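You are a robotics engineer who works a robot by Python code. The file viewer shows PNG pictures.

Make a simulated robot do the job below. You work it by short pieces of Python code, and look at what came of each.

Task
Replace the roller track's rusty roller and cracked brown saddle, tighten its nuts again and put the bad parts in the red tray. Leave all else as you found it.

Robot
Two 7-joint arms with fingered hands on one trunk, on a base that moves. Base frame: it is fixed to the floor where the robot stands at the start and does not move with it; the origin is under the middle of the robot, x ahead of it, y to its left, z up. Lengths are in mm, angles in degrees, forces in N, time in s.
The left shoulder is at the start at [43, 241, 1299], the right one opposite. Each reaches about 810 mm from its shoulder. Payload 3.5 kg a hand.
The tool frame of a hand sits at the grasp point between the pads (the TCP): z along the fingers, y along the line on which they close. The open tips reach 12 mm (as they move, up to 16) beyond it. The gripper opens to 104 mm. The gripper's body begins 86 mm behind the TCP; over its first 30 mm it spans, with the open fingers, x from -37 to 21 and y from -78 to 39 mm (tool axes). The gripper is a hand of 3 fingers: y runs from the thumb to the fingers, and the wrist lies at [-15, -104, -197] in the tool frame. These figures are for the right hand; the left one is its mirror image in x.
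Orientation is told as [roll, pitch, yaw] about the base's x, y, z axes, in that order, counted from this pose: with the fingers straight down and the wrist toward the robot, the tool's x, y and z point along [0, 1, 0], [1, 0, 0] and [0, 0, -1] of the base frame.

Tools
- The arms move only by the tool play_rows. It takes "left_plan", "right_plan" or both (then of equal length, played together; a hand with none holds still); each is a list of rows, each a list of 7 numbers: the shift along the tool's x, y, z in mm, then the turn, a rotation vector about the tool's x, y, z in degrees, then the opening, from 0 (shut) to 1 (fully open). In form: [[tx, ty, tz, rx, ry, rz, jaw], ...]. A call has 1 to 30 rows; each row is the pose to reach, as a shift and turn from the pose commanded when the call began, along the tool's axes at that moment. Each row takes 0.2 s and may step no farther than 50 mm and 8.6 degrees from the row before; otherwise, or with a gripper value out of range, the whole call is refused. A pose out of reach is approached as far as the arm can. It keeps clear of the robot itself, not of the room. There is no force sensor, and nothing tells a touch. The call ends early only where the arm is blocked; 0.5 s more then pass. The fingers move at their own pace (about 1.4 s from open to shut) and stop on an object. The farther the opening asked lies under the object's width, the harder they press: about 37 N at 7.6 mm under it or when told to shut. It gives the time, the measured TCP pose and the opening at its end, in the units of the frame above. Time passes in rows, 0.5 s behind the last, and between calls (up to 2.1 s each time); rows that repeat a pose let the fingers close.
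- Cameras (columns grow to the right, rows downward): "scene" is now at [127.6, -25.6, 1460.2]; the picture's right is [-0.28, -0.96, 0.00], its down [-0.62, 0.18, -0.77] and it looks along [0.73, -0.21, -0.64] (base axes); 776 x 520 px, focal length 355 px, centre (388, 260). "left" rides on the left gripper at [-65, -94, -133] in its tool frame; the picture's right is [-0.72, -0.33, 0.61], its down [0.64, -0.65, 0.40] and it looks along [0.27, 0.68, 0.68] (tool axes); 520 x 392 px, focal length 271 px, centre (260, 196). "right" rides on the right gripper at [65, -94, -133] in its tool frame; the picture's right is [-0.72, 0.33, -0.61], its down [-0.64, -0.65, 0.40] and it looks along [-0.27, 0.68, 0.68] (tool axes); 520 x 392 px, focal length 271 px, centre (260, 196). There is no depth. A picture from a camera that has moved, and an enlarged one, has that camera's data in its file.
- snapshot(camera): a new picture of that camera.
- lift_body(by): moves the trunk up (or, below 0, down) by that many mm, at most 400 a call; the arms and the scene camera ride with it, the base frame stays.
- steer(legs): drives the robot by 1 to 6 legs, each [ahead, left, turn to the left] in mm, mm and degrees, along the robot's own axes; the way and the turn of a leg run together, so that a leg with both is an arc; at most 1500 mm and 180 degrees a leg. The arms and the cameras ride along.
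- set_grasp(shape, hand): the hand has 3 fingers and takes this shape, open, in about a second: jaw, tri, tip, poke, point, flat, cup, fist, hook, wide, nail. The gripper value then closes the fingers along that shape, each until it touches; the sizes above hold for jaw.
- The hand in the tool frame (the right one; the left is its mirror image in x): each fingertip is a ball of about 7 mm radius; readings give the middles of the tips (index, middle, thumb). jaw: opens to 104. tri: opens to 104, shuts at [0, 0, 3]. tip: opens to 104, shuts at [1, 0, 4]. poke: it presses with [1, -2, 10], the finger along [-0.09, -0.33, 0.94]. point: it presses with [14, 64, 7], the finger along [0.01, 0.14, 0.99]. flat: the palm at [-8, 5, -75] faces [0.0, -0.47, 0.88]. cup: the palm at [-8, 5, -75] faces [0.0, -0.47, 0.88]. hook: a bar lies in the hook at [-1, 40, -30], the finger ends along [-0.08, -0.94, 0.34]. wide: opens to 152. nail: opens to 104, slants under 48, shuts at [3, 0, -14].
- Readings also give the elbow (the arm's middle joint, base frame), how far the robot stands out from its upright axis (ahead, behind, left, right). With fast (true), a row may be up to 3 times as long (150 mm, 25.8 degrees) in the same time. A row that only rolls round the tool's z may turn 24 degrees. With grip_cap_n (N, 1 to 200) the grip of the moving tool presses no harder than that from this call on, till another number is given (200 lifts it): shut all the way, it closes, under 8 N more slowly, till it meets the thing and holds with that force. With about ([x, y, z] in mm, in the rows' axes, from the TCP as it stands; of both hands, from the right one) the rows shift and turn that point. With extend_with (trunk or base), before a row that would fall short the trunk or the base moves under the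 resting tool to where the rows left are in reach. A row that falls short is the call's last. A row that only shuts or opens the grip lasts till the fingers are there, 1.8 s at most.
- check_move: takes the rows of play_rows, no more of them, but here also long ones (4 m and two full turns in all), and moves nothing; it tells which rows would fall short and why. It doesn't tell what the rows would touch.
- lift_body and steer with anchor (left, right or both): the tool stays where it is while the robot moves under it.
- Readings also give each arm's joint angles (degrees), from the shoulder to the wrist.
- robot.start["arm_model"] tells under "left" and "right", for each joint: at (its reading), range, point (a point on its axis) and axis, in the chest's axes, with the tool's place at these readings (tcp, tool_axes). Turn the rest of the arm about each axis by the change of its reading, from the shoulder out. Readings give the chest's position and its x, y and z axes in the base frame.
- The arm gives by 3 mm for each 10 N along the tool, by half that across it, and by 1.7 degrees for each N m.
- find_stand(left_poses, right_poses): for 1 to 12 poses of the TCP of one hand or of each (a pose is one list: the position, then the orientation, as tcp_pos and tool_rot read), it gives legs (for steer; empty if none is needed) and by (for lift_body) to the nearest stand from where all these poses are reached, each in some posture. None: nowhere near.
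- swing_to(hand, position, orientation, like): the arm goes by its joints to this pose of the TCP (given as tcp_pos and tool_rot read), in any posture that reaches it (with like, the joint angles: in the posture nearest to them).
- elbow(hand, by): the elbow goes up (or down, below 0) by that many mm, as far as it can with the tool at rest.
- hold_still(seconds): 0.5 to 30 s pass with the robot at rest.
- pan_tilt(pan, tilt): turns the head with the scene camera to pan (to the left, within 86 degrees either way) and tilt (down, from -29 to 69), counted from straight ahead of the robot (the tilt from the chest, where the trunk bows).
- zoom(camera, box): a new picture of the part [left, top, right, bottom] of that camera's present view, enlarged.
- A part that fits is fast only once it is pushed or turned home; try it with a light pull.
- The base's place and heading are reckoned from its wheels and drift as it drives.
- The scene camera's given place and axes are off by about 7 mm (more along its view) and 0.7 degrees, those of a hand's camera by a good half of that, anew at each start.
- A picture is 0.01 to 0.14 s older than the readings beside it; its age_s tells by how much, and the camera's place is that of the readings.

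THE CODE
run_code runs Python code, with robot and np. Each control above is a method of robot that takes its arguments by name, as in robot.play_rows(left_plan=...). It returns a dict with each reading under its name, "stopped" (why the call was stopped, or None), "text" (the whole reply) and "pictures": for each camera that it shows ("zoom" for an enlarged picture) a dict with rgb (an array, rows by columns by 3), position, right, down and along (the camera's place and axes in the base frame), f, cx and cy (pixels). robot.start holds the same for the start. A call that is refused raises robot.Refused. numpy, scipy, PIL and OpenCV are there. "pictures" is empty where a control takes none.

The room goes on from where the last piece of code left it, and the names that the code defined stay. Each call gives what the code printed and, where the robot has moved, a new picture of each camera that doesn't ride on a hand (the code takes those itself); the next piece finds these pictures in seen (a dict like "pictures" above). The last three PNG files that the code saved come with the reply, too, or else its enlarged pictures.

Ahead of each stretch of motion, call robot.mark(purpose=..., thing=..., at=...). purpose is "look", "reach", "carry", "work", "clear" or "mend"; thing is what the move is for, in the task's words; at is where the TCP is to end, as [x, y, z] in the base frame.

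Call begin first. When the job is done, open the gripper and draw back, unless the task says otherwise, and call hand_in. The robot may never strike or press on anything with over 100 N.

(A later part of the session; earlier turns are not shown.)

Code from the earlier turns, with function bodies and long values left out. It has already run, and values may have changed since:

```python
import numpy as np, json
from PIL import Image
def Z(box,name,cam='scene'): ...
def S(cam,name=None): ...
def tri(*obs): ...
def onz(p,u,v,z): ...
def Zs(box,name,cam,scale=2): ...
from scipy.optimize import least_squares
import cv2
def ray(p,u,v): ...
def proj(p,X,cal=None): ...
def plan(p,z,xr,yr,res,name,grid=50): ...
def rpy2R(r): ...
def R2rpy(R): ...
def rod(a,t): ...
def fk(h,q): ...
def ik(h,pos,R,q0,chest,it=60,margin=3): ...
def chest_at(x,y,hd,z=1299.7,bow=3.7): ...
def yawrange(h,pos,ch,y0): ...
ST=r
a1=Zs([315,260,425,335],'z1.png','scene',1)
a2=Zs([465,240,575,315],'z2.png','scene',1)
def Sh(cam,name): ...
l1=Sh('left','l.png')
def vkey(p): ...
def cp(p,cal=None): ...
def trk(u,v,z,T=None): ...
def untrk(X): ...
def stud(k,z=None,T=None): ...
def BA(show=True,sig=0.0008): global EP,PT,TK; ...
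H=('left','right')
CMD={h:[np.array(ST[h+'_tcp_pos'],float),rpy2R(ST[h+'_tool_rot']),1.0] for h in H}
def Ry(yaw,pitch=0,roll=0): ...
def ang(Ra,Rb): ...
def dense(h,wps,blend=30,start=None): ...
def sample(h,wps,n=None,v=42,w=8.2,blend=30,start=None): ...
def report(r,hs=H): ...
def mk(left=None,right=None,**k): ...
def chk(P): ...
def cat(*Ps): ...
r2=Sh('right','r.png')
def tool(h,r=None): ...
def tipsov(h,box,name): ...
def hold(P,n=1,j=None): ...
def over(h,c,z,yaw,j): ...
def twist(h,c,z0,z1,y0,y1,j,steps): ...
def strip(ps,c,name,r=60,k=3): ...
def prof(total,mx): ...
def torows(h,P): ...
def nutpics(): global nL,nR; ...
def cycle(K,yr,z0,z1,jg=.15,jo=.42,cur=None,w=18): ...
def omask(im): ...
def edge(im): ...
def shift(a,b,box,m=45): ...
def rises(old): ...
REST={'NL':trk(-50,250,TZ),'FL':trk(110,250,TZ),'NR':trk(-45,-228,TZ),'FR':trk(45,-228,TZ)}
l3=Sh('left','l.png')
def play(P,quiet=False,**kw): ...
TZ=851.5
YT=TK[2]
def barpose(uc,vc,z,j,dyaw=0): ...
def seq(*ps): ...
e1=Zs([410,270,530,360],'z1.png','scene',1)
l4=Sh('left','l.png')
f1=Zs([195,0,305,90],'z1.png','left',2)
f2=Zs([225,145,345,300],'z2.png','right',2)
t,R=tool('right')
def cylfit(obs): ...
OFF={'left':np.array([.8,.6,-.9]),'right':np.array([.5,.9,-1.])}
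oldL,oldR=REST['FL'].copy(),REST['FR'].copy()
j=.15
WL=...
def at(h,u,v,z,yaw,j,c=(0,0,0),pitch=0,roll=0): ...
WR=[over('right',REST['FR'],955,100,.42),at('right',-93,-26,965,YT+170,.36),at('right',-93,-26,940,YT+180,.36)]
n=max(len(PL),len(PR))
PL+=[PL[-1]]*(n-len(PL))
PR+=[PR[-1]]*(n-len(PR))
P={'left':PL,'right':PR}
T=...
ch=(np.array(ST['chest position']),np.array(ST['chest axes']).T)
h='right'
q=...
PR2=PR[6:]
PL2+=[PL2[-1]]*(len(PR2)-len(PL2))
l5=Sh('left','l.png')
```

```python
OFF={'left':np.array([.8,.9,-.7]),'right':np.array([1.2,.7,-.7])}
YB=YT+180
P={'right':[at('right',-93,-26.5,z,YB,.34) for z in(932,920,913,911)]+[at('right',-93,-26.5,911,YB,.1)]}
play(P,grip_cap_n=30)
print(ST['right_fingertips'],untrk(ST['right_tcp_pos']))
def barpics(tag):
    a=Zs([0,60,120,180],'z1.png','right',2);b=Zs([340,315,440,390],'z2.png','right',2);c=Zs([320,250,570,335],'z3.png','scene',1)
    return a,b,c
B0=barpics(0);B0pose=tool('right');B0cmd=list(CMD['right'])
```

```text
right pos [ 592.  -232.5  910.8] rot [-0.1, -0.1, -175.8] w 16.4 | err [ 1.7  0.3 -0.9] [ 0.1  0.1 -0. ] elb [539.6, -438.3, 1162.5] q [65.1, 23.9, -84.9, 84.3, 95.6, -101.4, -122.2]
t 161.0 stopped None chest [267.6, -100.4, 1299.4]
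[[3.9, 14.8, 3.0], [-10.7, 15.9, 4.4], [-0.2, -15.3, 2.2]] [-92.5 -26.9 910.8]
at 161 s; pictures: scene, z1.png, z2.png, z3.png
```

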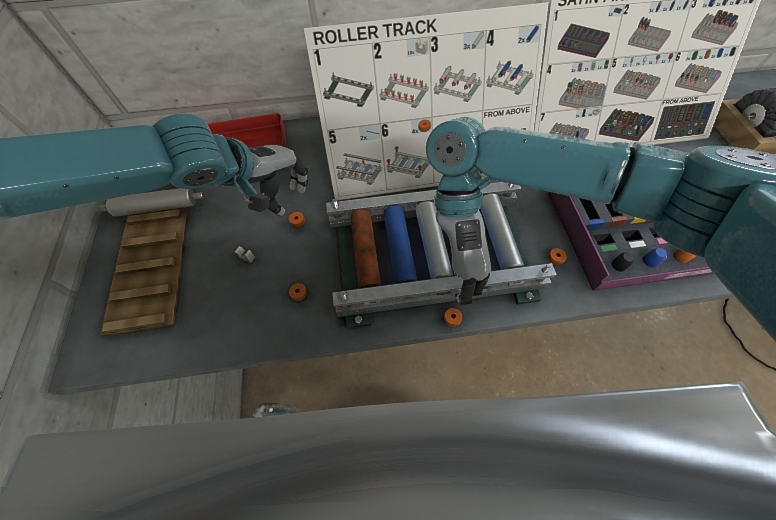

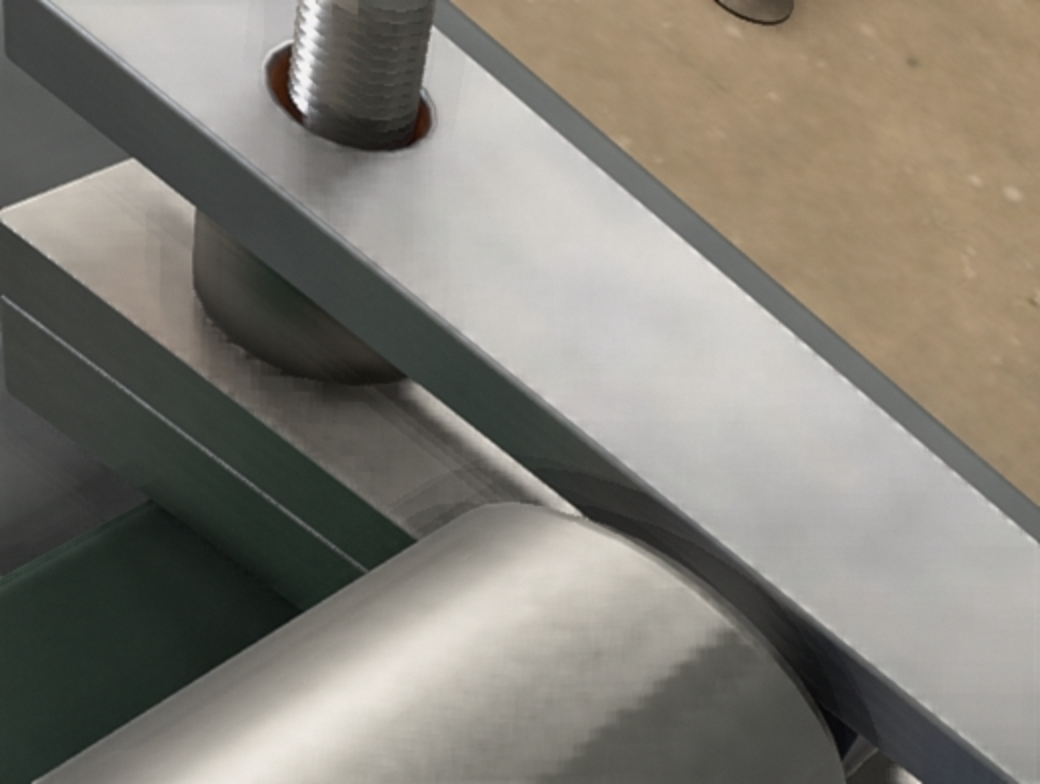

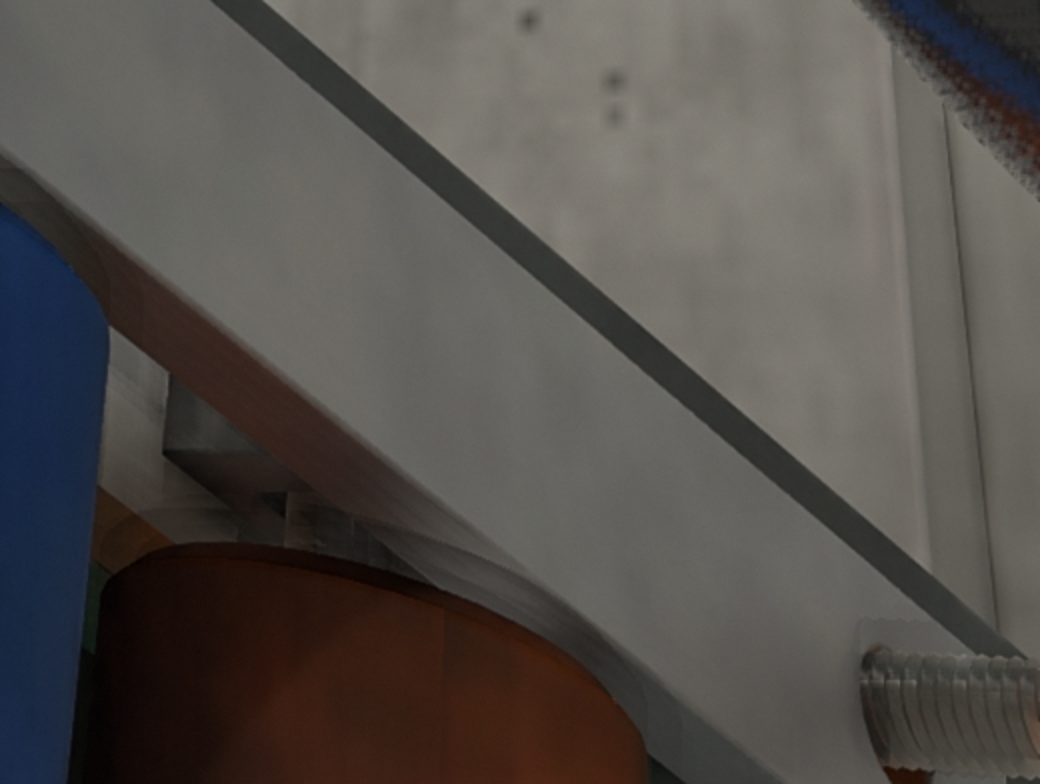

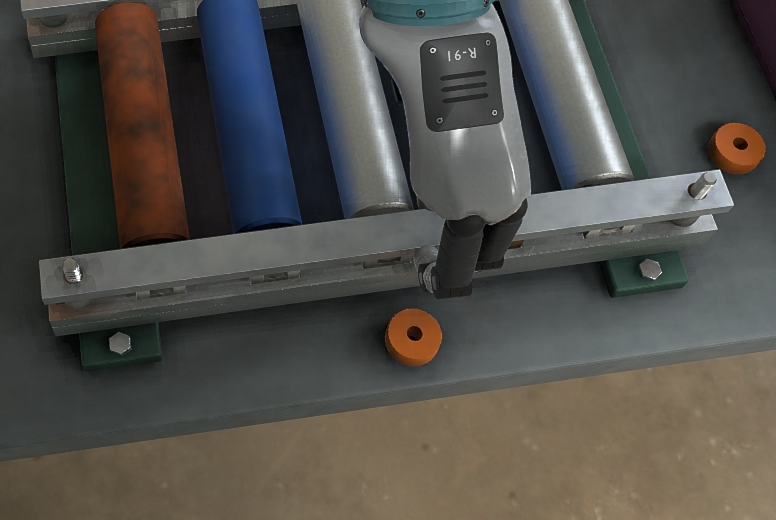

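```python
def barpics():
    a=Zs([0,35,100,110],'z1.png','right',2);b=Zs([385,335,460,391],'z2.png','right',2)
    c=Zs([322,275,382,315],'z3.png','scene',1);d=Zs([512,250,572,290],'z4.png','scene',1)
    im=np.vstack([np.hstack([cv2.resize(a['rgb'],(776,585),interpolation=cv2.INTER_AREA),cv2.resize(b['rgb'],(776,585),interpolation=cv2.INTER_AREA)]),np.hstack([c['rgb'],d['rgb']])])
    import os
    for i in range(1,5): os.remove(f'z{i}.png')
    for p in(a,b):
        s=776/1040;p['f']*=s;p['cx']*=s;p['cy']*=s;p['rgb']=cv2.resize(p['rgb'],(776,585),interpolation=cv2.INTER_AREA)
    return (a,b,c,d),im
B0,im=barpics();Image.fromarray(im).save('b0.png')
robot.mark(purpose='carry',thing='near keeper bar off its studs',at=[float(x) for x in trk(-93,-26,945)])
play({'right':[at('right',-93,-26.5,z,YB,.1) for z in(913,917,921)]})
B1,im=barpics();Image.fromarray(im).save('b1.png')
print(ST['right_fingertips'])
```

```text
right pos [ 592.  -231.5  920.5] rot [0.0, -0.1, -175.9] w 16.2 | err [ 1.7  1.3 -1.2] [-0.   0.1 -0.1] elb [539.3, -441.8, 1168.6] q [65.7, 24.3, -84.2, 85.8, 96.4, -102.1, -121.0]
t 162.0 stopped None chest [267.6, -100.4, 1299.4]
[[5.5, 14.7, 2.5], [-10.7, 15.9, 4.4], [-0.2, -15.3, 2.2]]
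at 162 s; pictures: scene, b0.png, b1.png
```

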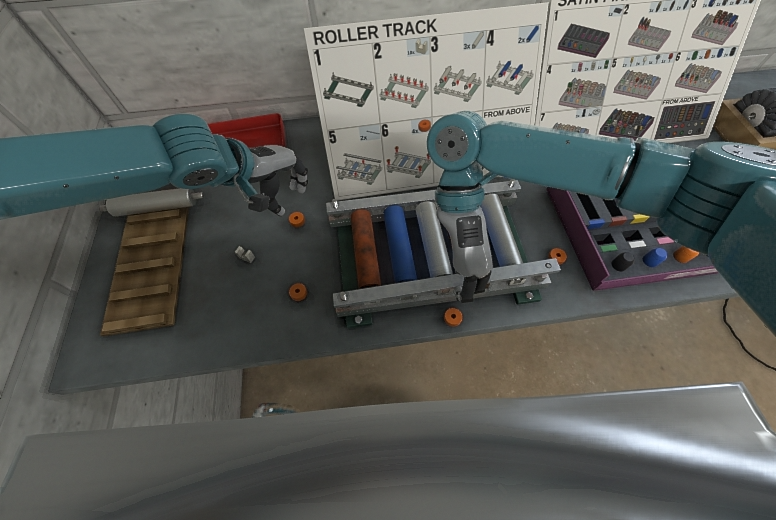

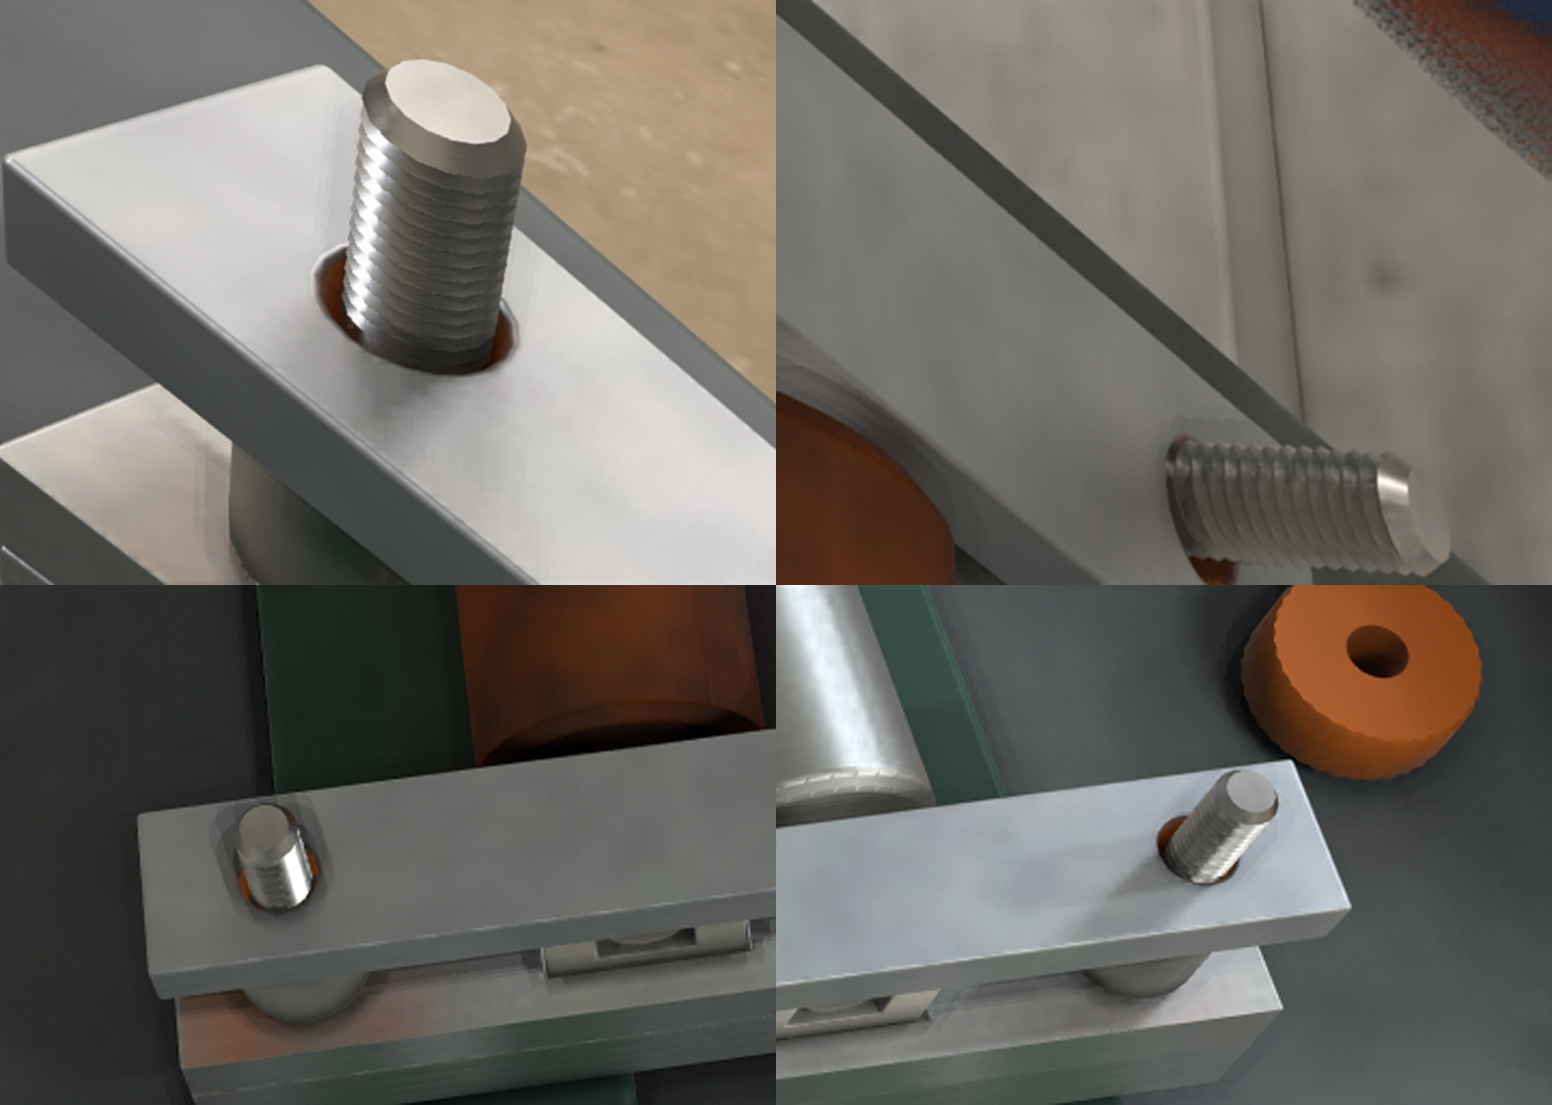

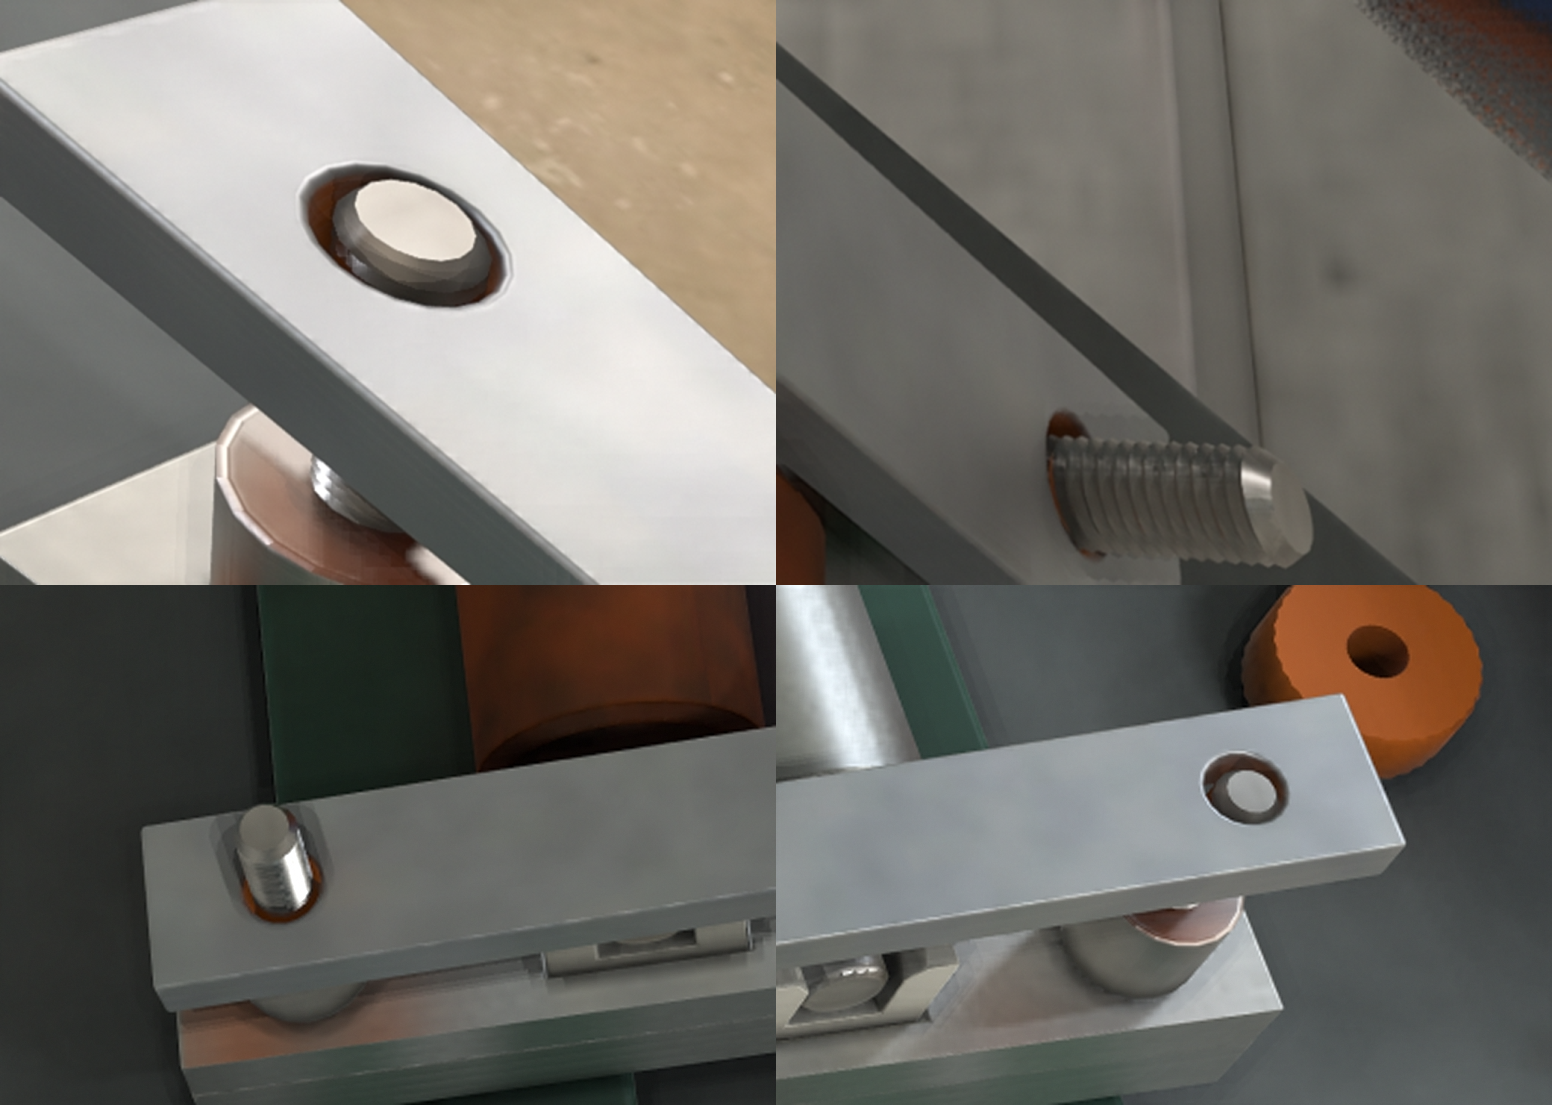

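```python
UA=trk(1,0,0)-trk(0,0,0);VA=trk(0,1,0)-trk(0,0,0)
def bp(h,u,v,z,yaw,j,roll=0):
    p=at(h,u,v,z,yaw,j);ax=np.array([np.cos(np.radians(yaw)),np.sin(np.radians(yaw)),0])*(-1 if h=='right' else 1)
    p[1]=rod(ax,np.radians(roll))@p[1];return p
play({'right':[bp('right',-93,-26.5,921,YB,.1,r) for r in(1.5,3,4)]})
B2,im=barpics();Image.fromarray(im).save('b1.png')
print(ST['right_fingertips'])
```

```text
right pos [ 591.5 -231.9  920.9] rot [-3.8, 0.2, -176.0] w 16.2 | err [ 1.2  0.9 -0.8] [-0.2 -0.2 -0.2] elb [534.2, -448.4, 1167.3] q [64.9, 26.3, -82.7, 86.7, 97.2, -100.7, -123.7]
t 163.1 stopped None chest [267.6, -100.4, 1299.4]
[[8.3, 15.1, 2.5], [-10.7, 15.9, 4.4], [-0.2, -15.3, 2.2]]
at 163 s; pictures: scene, b1.png
```

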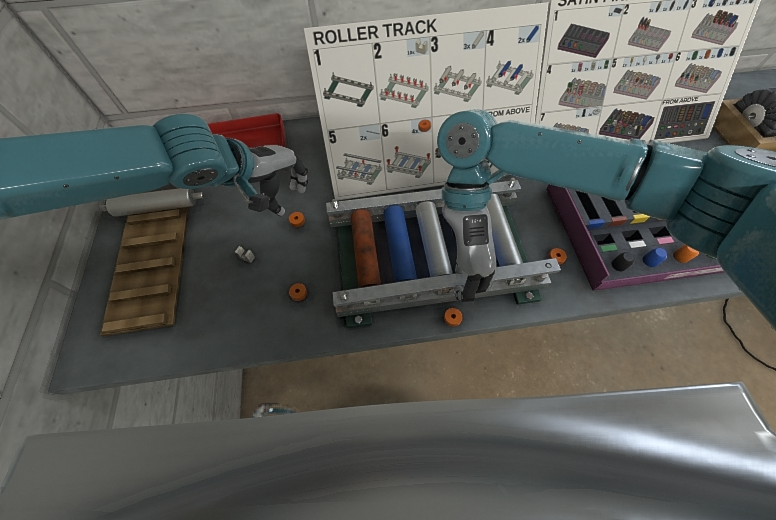

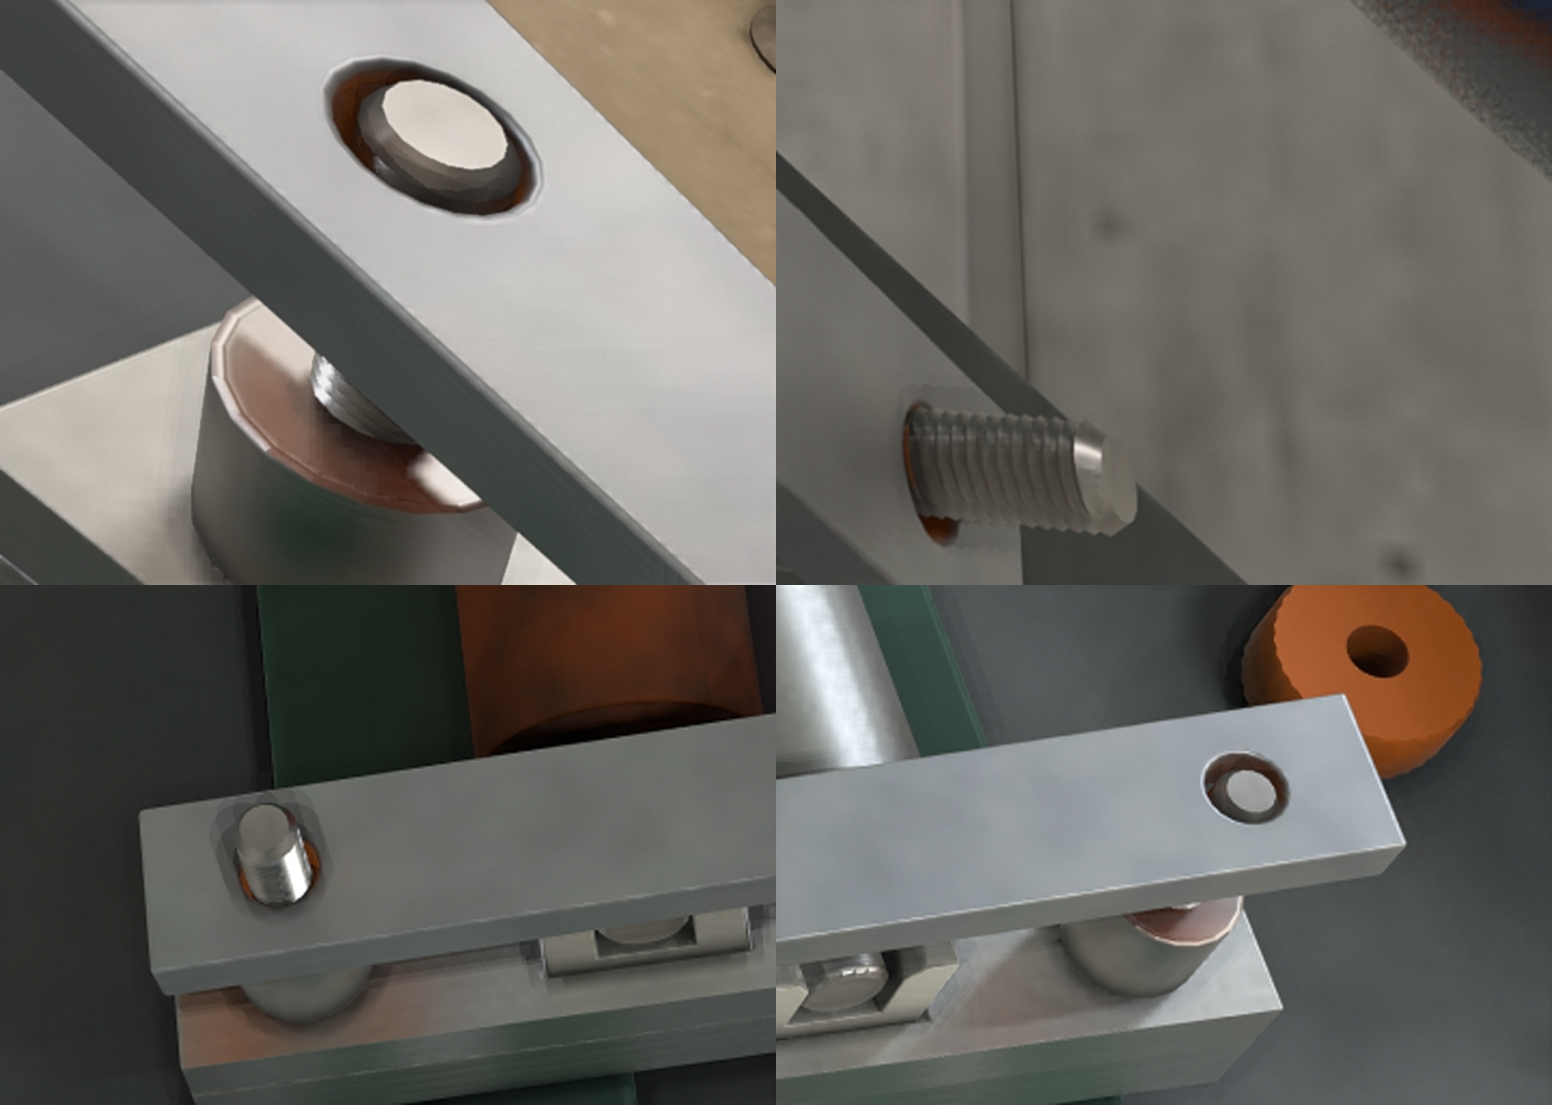

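```python
def Tbar(uc,vc,z,dyaw=0,tilt=0):
    "bar frame: origin at its middle (mid-height), x across, y along; tilt>0 raises its left end"
    return trk(uc,vc,z),rod([0,0,1],np.radians(YT+dyaw))@rod([1,0,0],np.radians(tilt))
GR={}   # hand pose in the bar frame
def setgr(h,s,dz,yaw,du=0): GR[h]=(np.array([du,s,dz],float),Ry(yaw))
def hb(T,j,up=0):
    return {h:[T[0]+T[1]@(GR[h][0]+[0,0,up])-OFF[h],T[1]@GR[h][1],j[h] if isinstance(j,dict) else j] for h in GR}
def barpath(wps,j,v=40,w=7.5,blend=25):
    "wps: list of Tbar; both hands move as one rigid body"
    st=[wps[0][0],wps[0][1],0];W=[(p,R,0) for p,R in wps[1:]]
    S_=sample('left',W,sample('left',W,v=v,w=w,blend=blend,start=st),v=v,w=w,blend=blend,start=st)
    return seq(*[hb((p,R),j) for p,R,_ in S_])
ZB=907.5
setgr('right',-26.5,3.8,180);setgr('left',90.5,5,0)
T0=Tbar(-93,0,ZB)
WL=[at('left',0,200,965,-10,.36),hb(T0,.34,50)['left'],hb(T0,.34,22)['left']]
PL=sample('left',WL,sample('left',WL))
PR=[bp('right',-93,-26.5,z,YB,.1,r) for z,r in((919,3),(915.5,1.5),(912.5,.5),(911.3,0))];PR+=[PR[-1]]*(len(PL)-len(PR))
P={'left':PL,'right':PR}
nl=untrk(REST['NL']);print(nl)
ZR=TZ+15.5+4.2
C=barpath([T0,Tbar(-93,0,950),Tbar(-60,90,965,-35),Tbar(43,250,950,-90),Tbar(43,250,ZR,-90)],.1)
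chk(cat({h:P[h][2::3] for h in H},seq(hb(T0,.3)),C))
ch=(np.array(ST['chest position']),np.array(ST['chest axes']).T)
for h in H:
    q=np.array(ST[h+'_joint angles'])
    for p in P[h][2::4]+C[h][::3]+C[h][-1:]:
        q,e=ik(h,p[0],p[1],q,ch);print(h,p[0].round(),q.round(),round(e,1),(ch[0]+ch[1]@fk(h,q)[2][3]).round())
```

```text
[-50.1 250.5 852.6]
19 rows: every row is in reach
left fingertips at the last pose, as now bent (base frame): [[793.0, 31.0, 872.0], [810.0, 32.0, 873.0], [795.0, 90.0, 873.0]]
right fingertips at the last pose, as now bent (base frame): [[674.0, 66.0, 871.0], [692.0, 68.0, 870.0], [683.0, 37.0, 872.0]]
left [683.   8. 960.] [ 75.  40. -98. 120.  31. -70.  79.] 0.0 [ 522.  313. 1215.]
left [ 582. -116.  954.] [  64.    9.  -97.  119.   24. -107.  108.] 0.0 [ 549.  162. 1147.]
left [ 582. -116.  934.] [  63.   10.  -99.  117.   22. -105.  108.] 0.0 [ 545.  162. 1140.]
left [628. -67. 964.] [ 73.  27. -98. 124.  27. -83.  87.] 0.0 [ 548.  253. 1194.]
left [681. -23. 969.] [  80.   40. -101.  116.   41.  -52.   55.] 0.0 [ 529.  312. 1235.]
left [739.  18. 963.] [ 77.  42. -93.  95.  80. -41.  -6.] 0.0 [ 520.  321. 1227.]
left [786.  51. 957.] [ 71.  33. -78.  66. 105. -59. -59.] 0.0 [ 537.  281. 1202.]
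left [796.  59. 877.] [ 65.  22. -76.  41. 109. -62. -82.] 0.0 [ 547.  226. 1167.]
left [796.  59. 877.] [ 65.  22. -76.  41. 109. -62. -82.] 0.0 [ 547.  226. 1167.]
right [ 590. -233.  913.] [  65.   25.  -84.   86.   96. -102. -122.] 0.0 [ 540. -440. 1163.]
right [ 590. -233.  912.] [  65.   24.  -85.   85.   96. -102. -122.] 0.0 [ 541. -439. 1163.]
right [ 590. -233.  933.] [  67.   25.  -83.   88.   98. -103. -119.] 0.0 [ 543. -443. 1171.]
right [ 596. -179.  963.] [ 67.  22. -79.  87. 102. -97. -99.] 0.0 [ 550. -429. 1174.]
right [ 609. -116.  968.] [ 66.  17. -76.  84. 100. -85. -80.] 0.0 [ 554. -404. 1168.]
right [638. -43. 962.] [ 66.   9. -76.  77.  93. -73. -62.] 0.0 [ 558. -362. 1163.]
right [670.  32. 955.] [ 66.  -1. -77.  66.  83. -61. -42.] 0.0 [ 558. -307. 1165.]
right [679.  51. 876.] [ 60.  -9. -78.  48.  81. -52. -49.] 0.0 [ 535. -266. 1139.]
right [679.  51. 876.] [ 60.  -9. -78.  48.  81. -52. -49.] 0.0 [ 535. -266. 1139.]
at 163 s; pictures: scene
```

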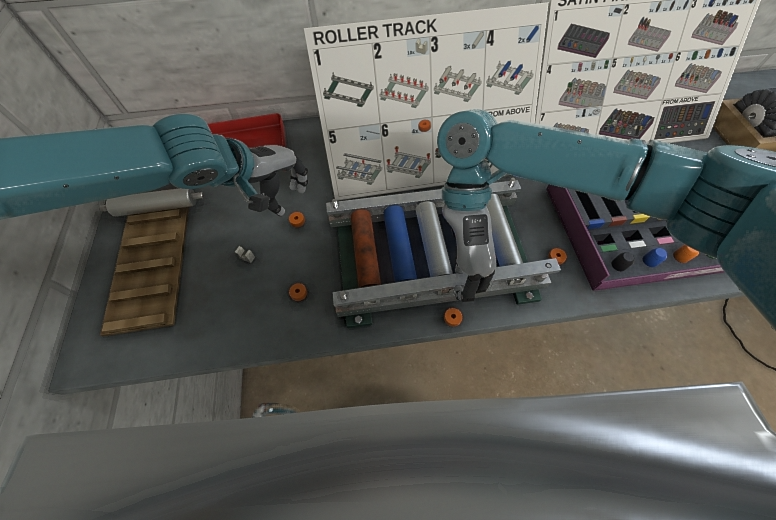

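```python
robot.mark(purpose='mend',thing='near keeper bar: second hand joins',at=[float(x) for x in trk(-93,90.5,912)])
play(P)
l6=Sh('left','l.png')
B3,im=barpics();Image.fromarray(im).save('b1.png')
print(ST['left_fingertips'],ST['right_fingertips'])
```

```text
left pos [ 583.  -116.7  934.3] rot [0.2, -0.2, 4.0] w 35.5 | err [ 1.  -0.4 -0.9] [ 0.2 -0.2 -0.2] elb [542.3, 159.5, 1141.3] q [62.9, 9.6, -99.6, 116.5, 21.4, -104.8, 108.0]
right pos [ 591.  -232.3  911.3] rot [0.0, 0.1, -176.0] w 16.3 | err [ 0.7  0.5 -0.7] [ 0.  -0.1 -0.2] elb [539.7, -439.6, 1163.0] q [64.8, 24.0, -84.4, 84.5, 95.4, -101.5, -121.9]
t 165.3 stopped None chest [267.6, -100.6, 1299.6]
[[-5.7, 25.5, 4.5], [11.0, 25.0, 4.9], [-0.4, -26.0, 2.7]] [[8.3, 15.1, 2.5], [-10.7, 15.9, 4.4], [-0.2, -15.3, 2.2]]
at 165 s; pictures: scene, l.png, b1.png
```

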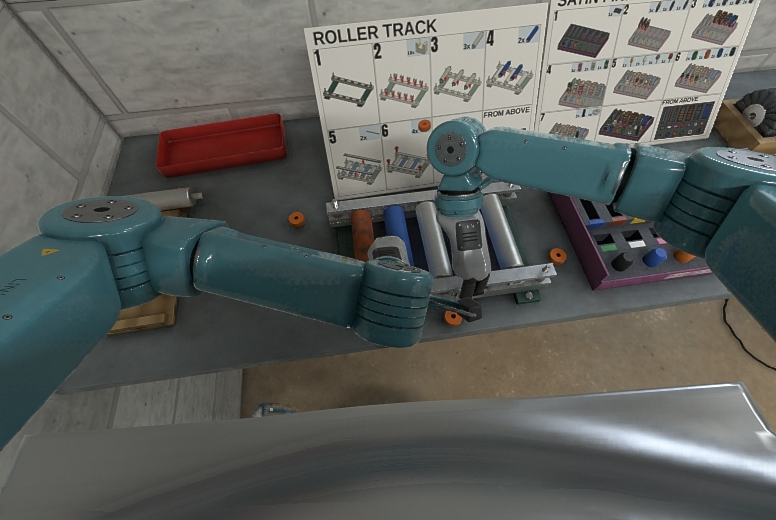

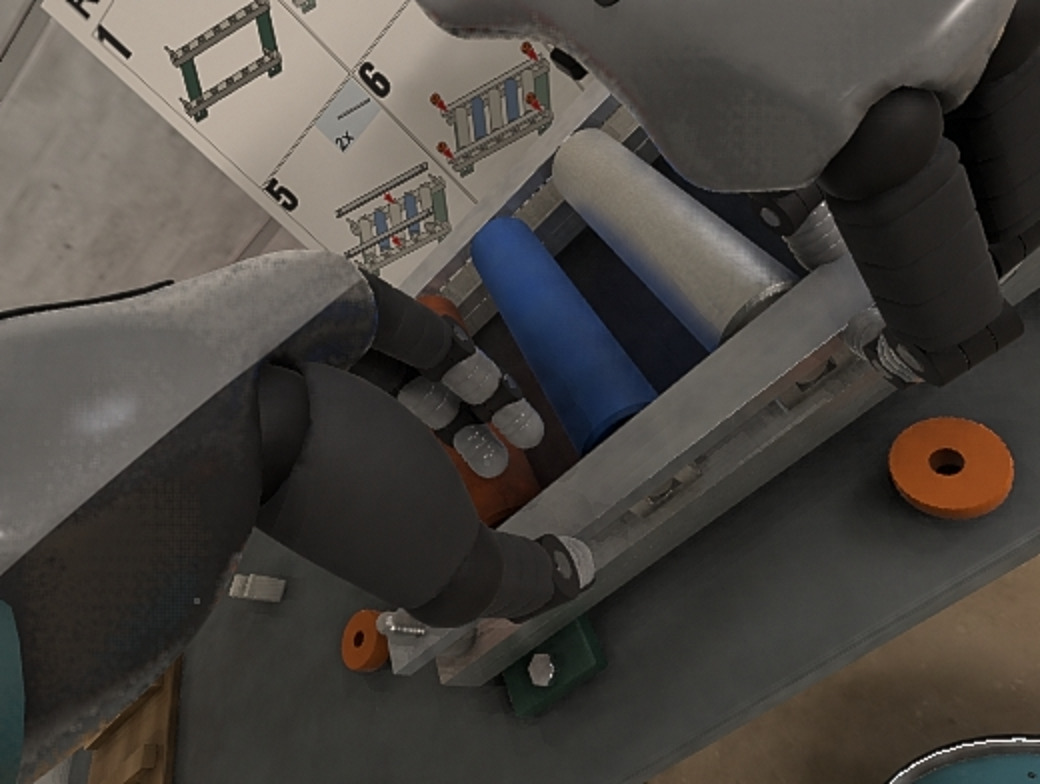

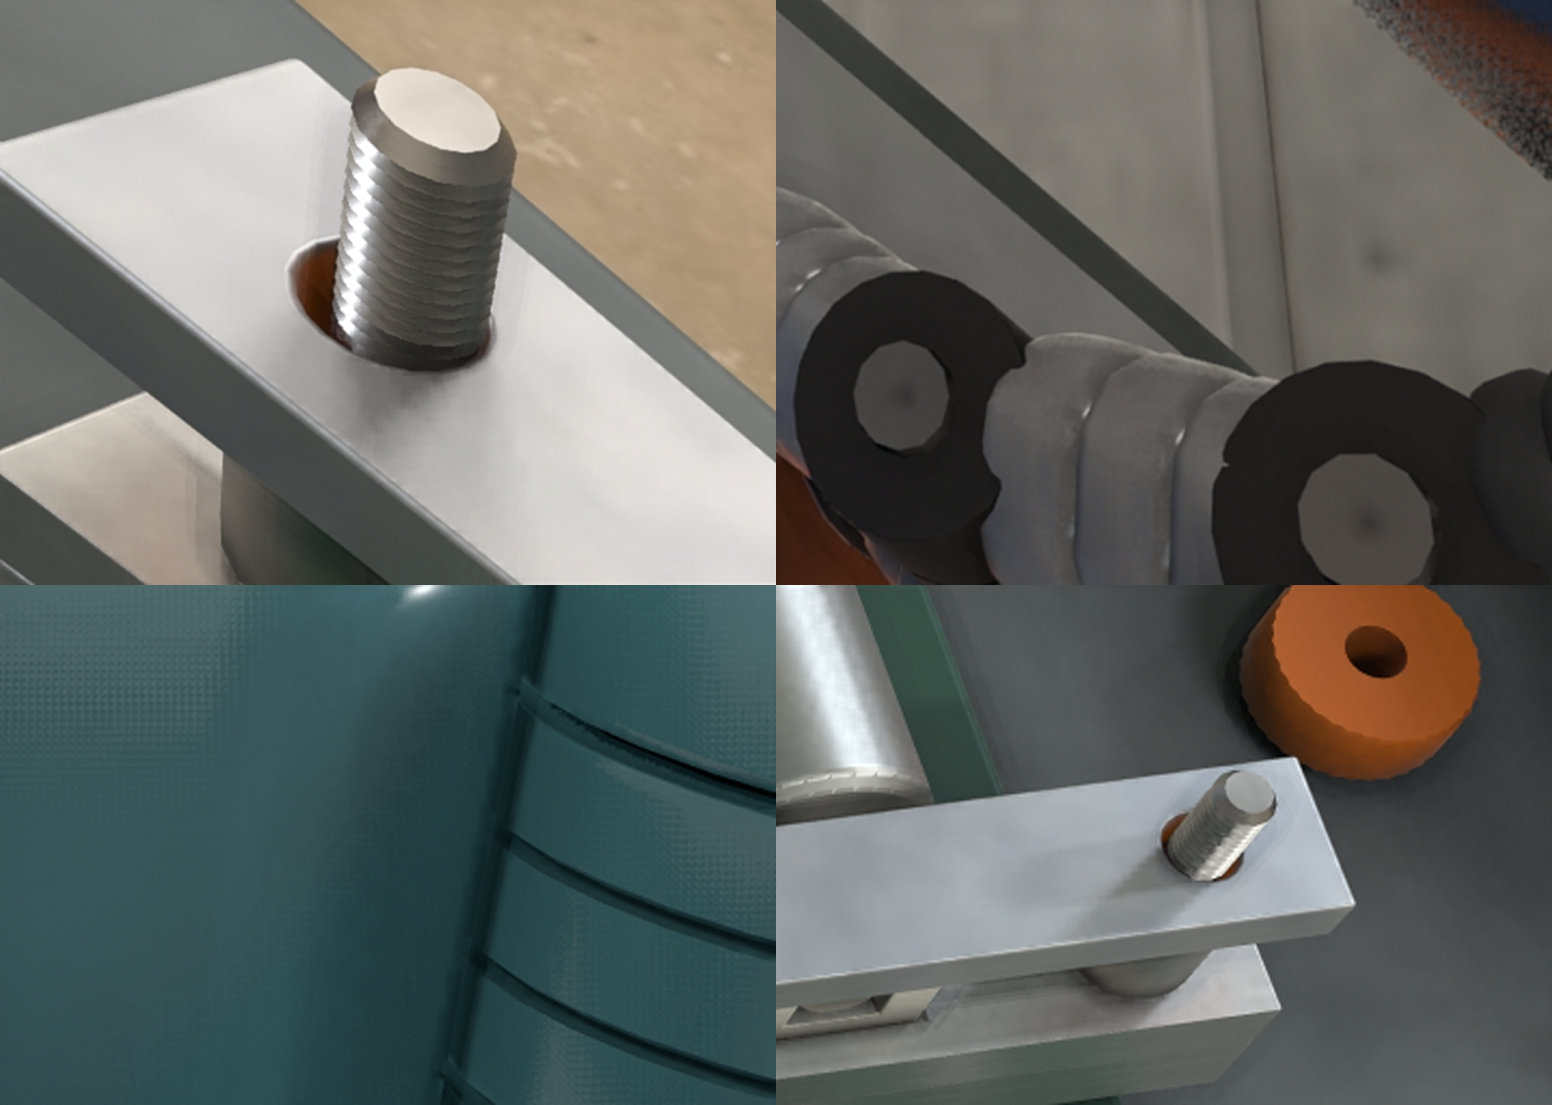

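```python
OFF={'left':np.array([.9,.4,-.8]),'right':np.array([1.1,.7,-.8])}
play({'left':[hb(T0,.32,u)['left'] for u in(12,4,0)]+[hb(T0,.12)['left']]},grip_cap_n=25)
print(ST['left_fingertips'])
def barpics2(name):
    a=Zs([0,35,100,110],'z1.png','right',1);b=Zs([160,275,240,335],'z2.png','left',1)
    d=Zs([512,250,572,290],'z4.png','scene',1);c=Zs([370,325,470,391],'z3.png','right',1)
    im=np.vstack([np.hstack([a['rgb'],b['rgb'],c['rgb']]),np.hstack([d['rgb'],np.zeros((520,1560-776,3),np.uint8)])])
    import os
    for i in range(1,5): os.remove(f'z{i}.png')
    Image.fromarray(im).save(name);return a,b,c,d
C0=barpics2('b0.png');C0pose={h:tool(h) for h in H}
robot.mark(purpose='carry',thing='near keeper bar to the bench',at=[float(x) for x in trk(136,250,876)])
play(seq(*[hb(Tbar(-93,0,ZB+d),.12) for d in(2,7,12)]))
C1=barpics2('b1.png')
```

```text
left pos [ 584.1 -113.8  911.8] rot [0.3, -0.2, 4.3] w 15.4 | err [ 2.2  2.  -1.5] [ 0.3 -0.2  0.1] elb [540.2, 163.4, 1132.8] q [61.0, 9.9, -101.4, 113.8, 18.8, -102.2, 108.3]
t 167.7 stopped None chest [267.5, -100.1, 1299.7]
[[-7.6, 14.6, 4.0], [10.1, 14.5, 4.4], [-1.4, -16.3, 1.3]]
left pos [ 582.5 -115.7  924.7] rot [-0.1, -0.1, 4.0] w 16.0 | err [ 0.6  0.1 -0.6] [-0.1 -0.1 -0.2] elb [541.9, 164.1, 1137.5] q [62.5, 9.8, -100.8, 115.3, 20.6, -103.2, 108.5]
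right pos [ 592.4 -232.9  921.9] rot [0.3, -0.1, -176.1] w 17.2 | err [ 2.  -0.1 -2.2] [-0.3  0.1 -0.3] elb [543.1, -438.7, 1165.2] q [65.6, 24.3, -83.8, 85.9, 96.3, -102.6, -120.6]
t 168.9 stopped None chest [267.9, -101.4, 1300.9]
at 169 s; pictures: scene, b0.png, b1.png
```

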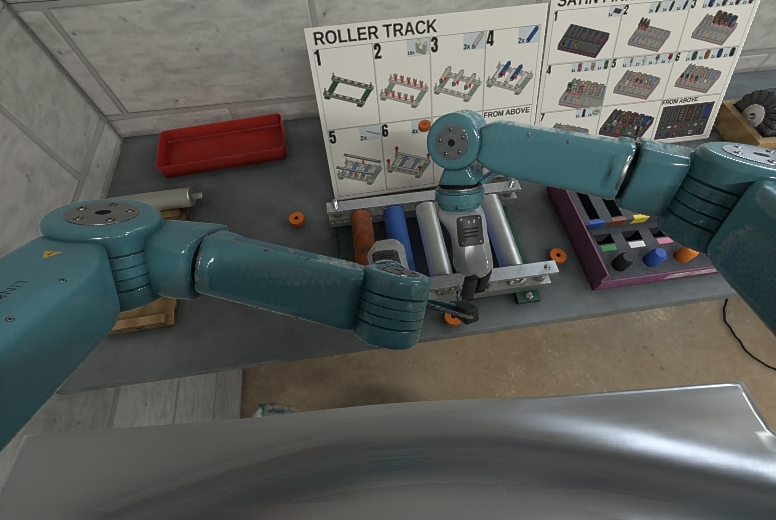

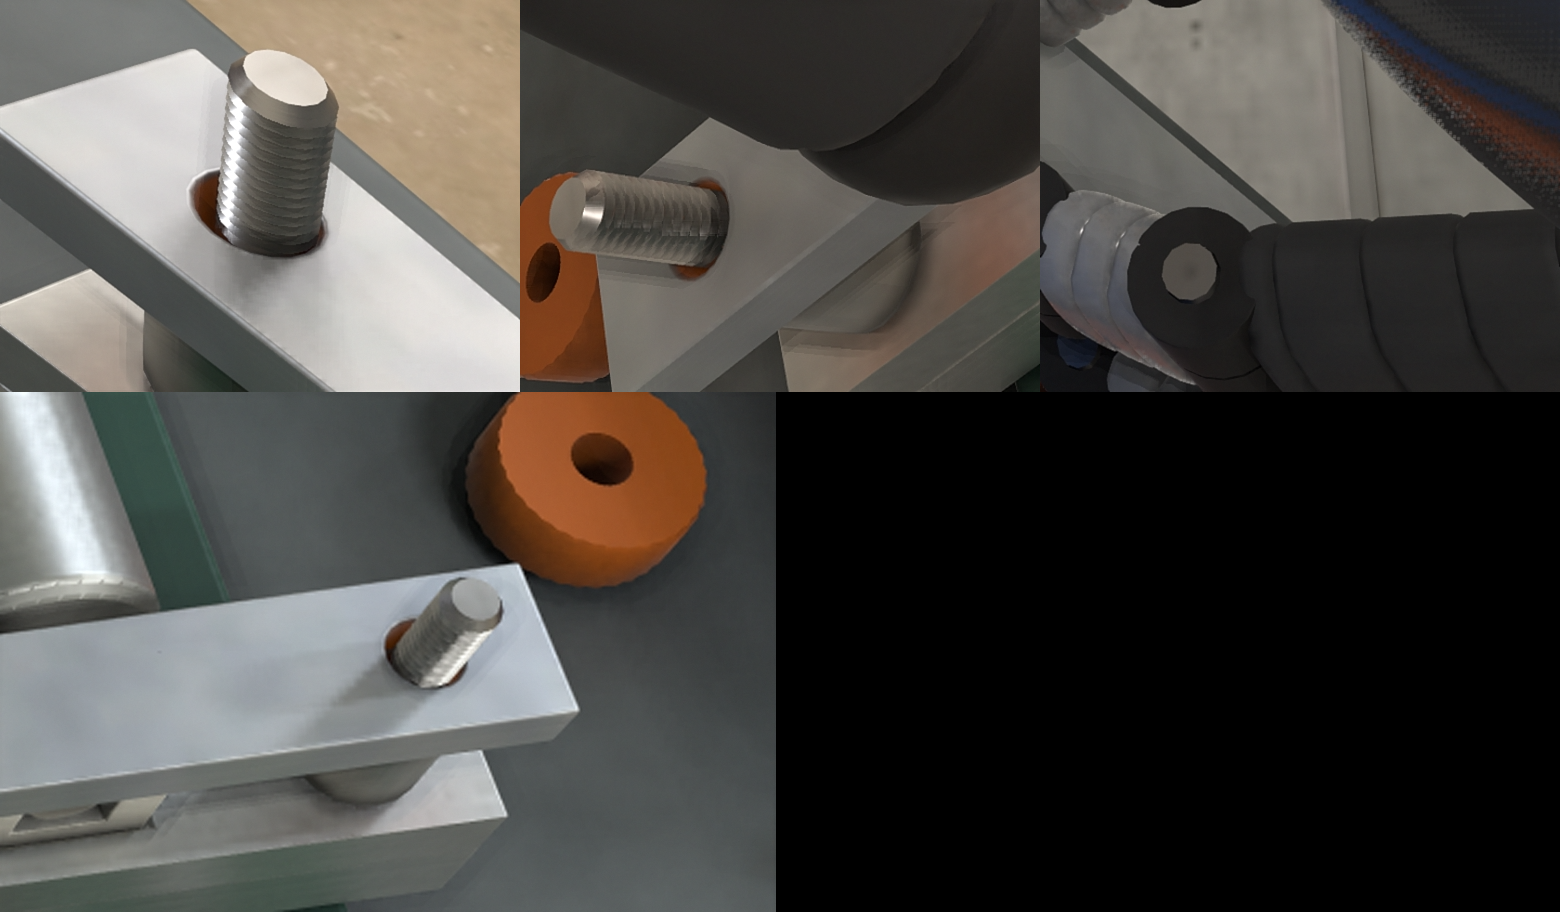

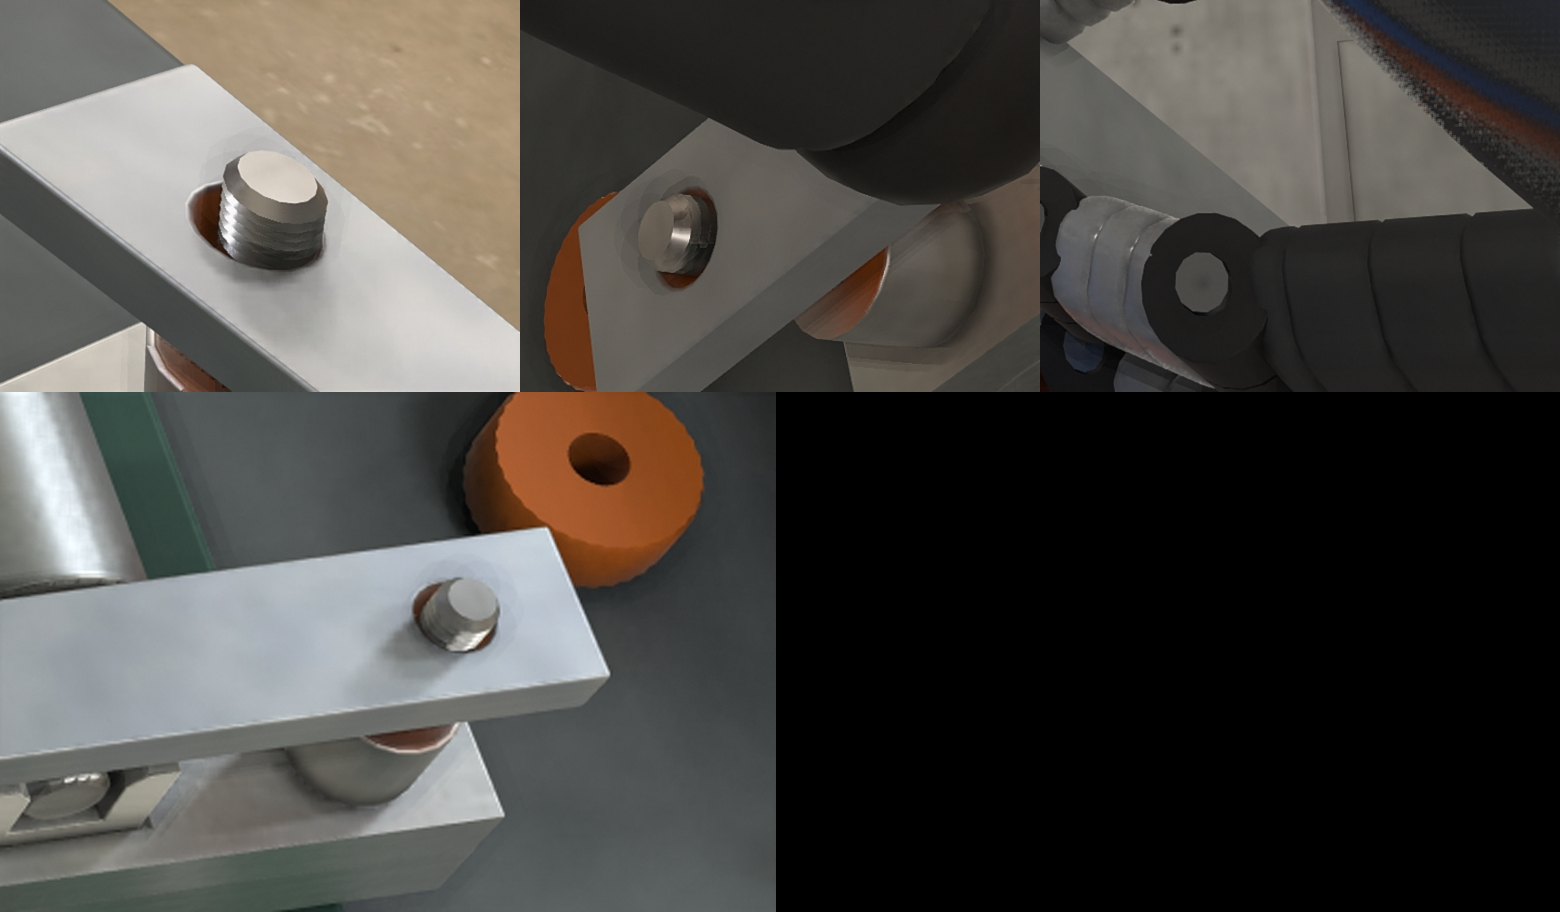

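```python
print('FL',untrk(onz(l5,617,538,867)),'NL',untrk(onz(l4,305,654,867)),untrk(onz(l6,359,639,867)),'FR',untrk(onz(l6,946,461,867)),'card corner',untrk(onz(l5,622,362,853)))
C=barpath([Tbar(-93,0,ZB+12),Tbar(-93,0,ZB+34)],.12,v=12)
C=cat(C,barpath([Tbar(-93,0,ZB+34),Tbar(-88,10,960,-4),Tbar(-55,100,965,-38),Tbar(43,250.5,945,-90),Tbar(43,250.5,ZR+10,-90)],.12,v=32,w=6.5))
print(len(C['left']))
play(C)
l7=Sh('left','l.png');r7=Sh('right','r.png')
```

```text
FL [111.1 251.  867. ] NL [-50.5 252.5 867. ] [-49.3 249.8 867. ] FR [-134.7   -9.8  867. ] card corner [154.3 171.6 853. ]
20
left pos [797.5  59.9 885.2] rot [-0.1, 0.1, -85.9] w 15.9 | err [ 1.4 -0.5 -1.8] [ 0.1  0.1 -0.1] elb [553.9, 229.5, 1184.5] q [70.7, 22.9, -88.8, 42.5, 120.6, -58.6, -82.9]
right pos [682.8  52.1 885.6] rot [-0.2, 0.1, 93.8] w 16.8 | err [ 3.6  0.6 -0.2] [-0.1 -0.2 -0.4] elb [544.1, -270.0, 1156.2] q [64.0, -8.0, -85.7, 49.6, 88.4, -48.7, -46.7]
t 173.4 stopped None chest [268.9, -100.0, 1301.0]
at 173 s; pictures: scene, l.png, r.png
```

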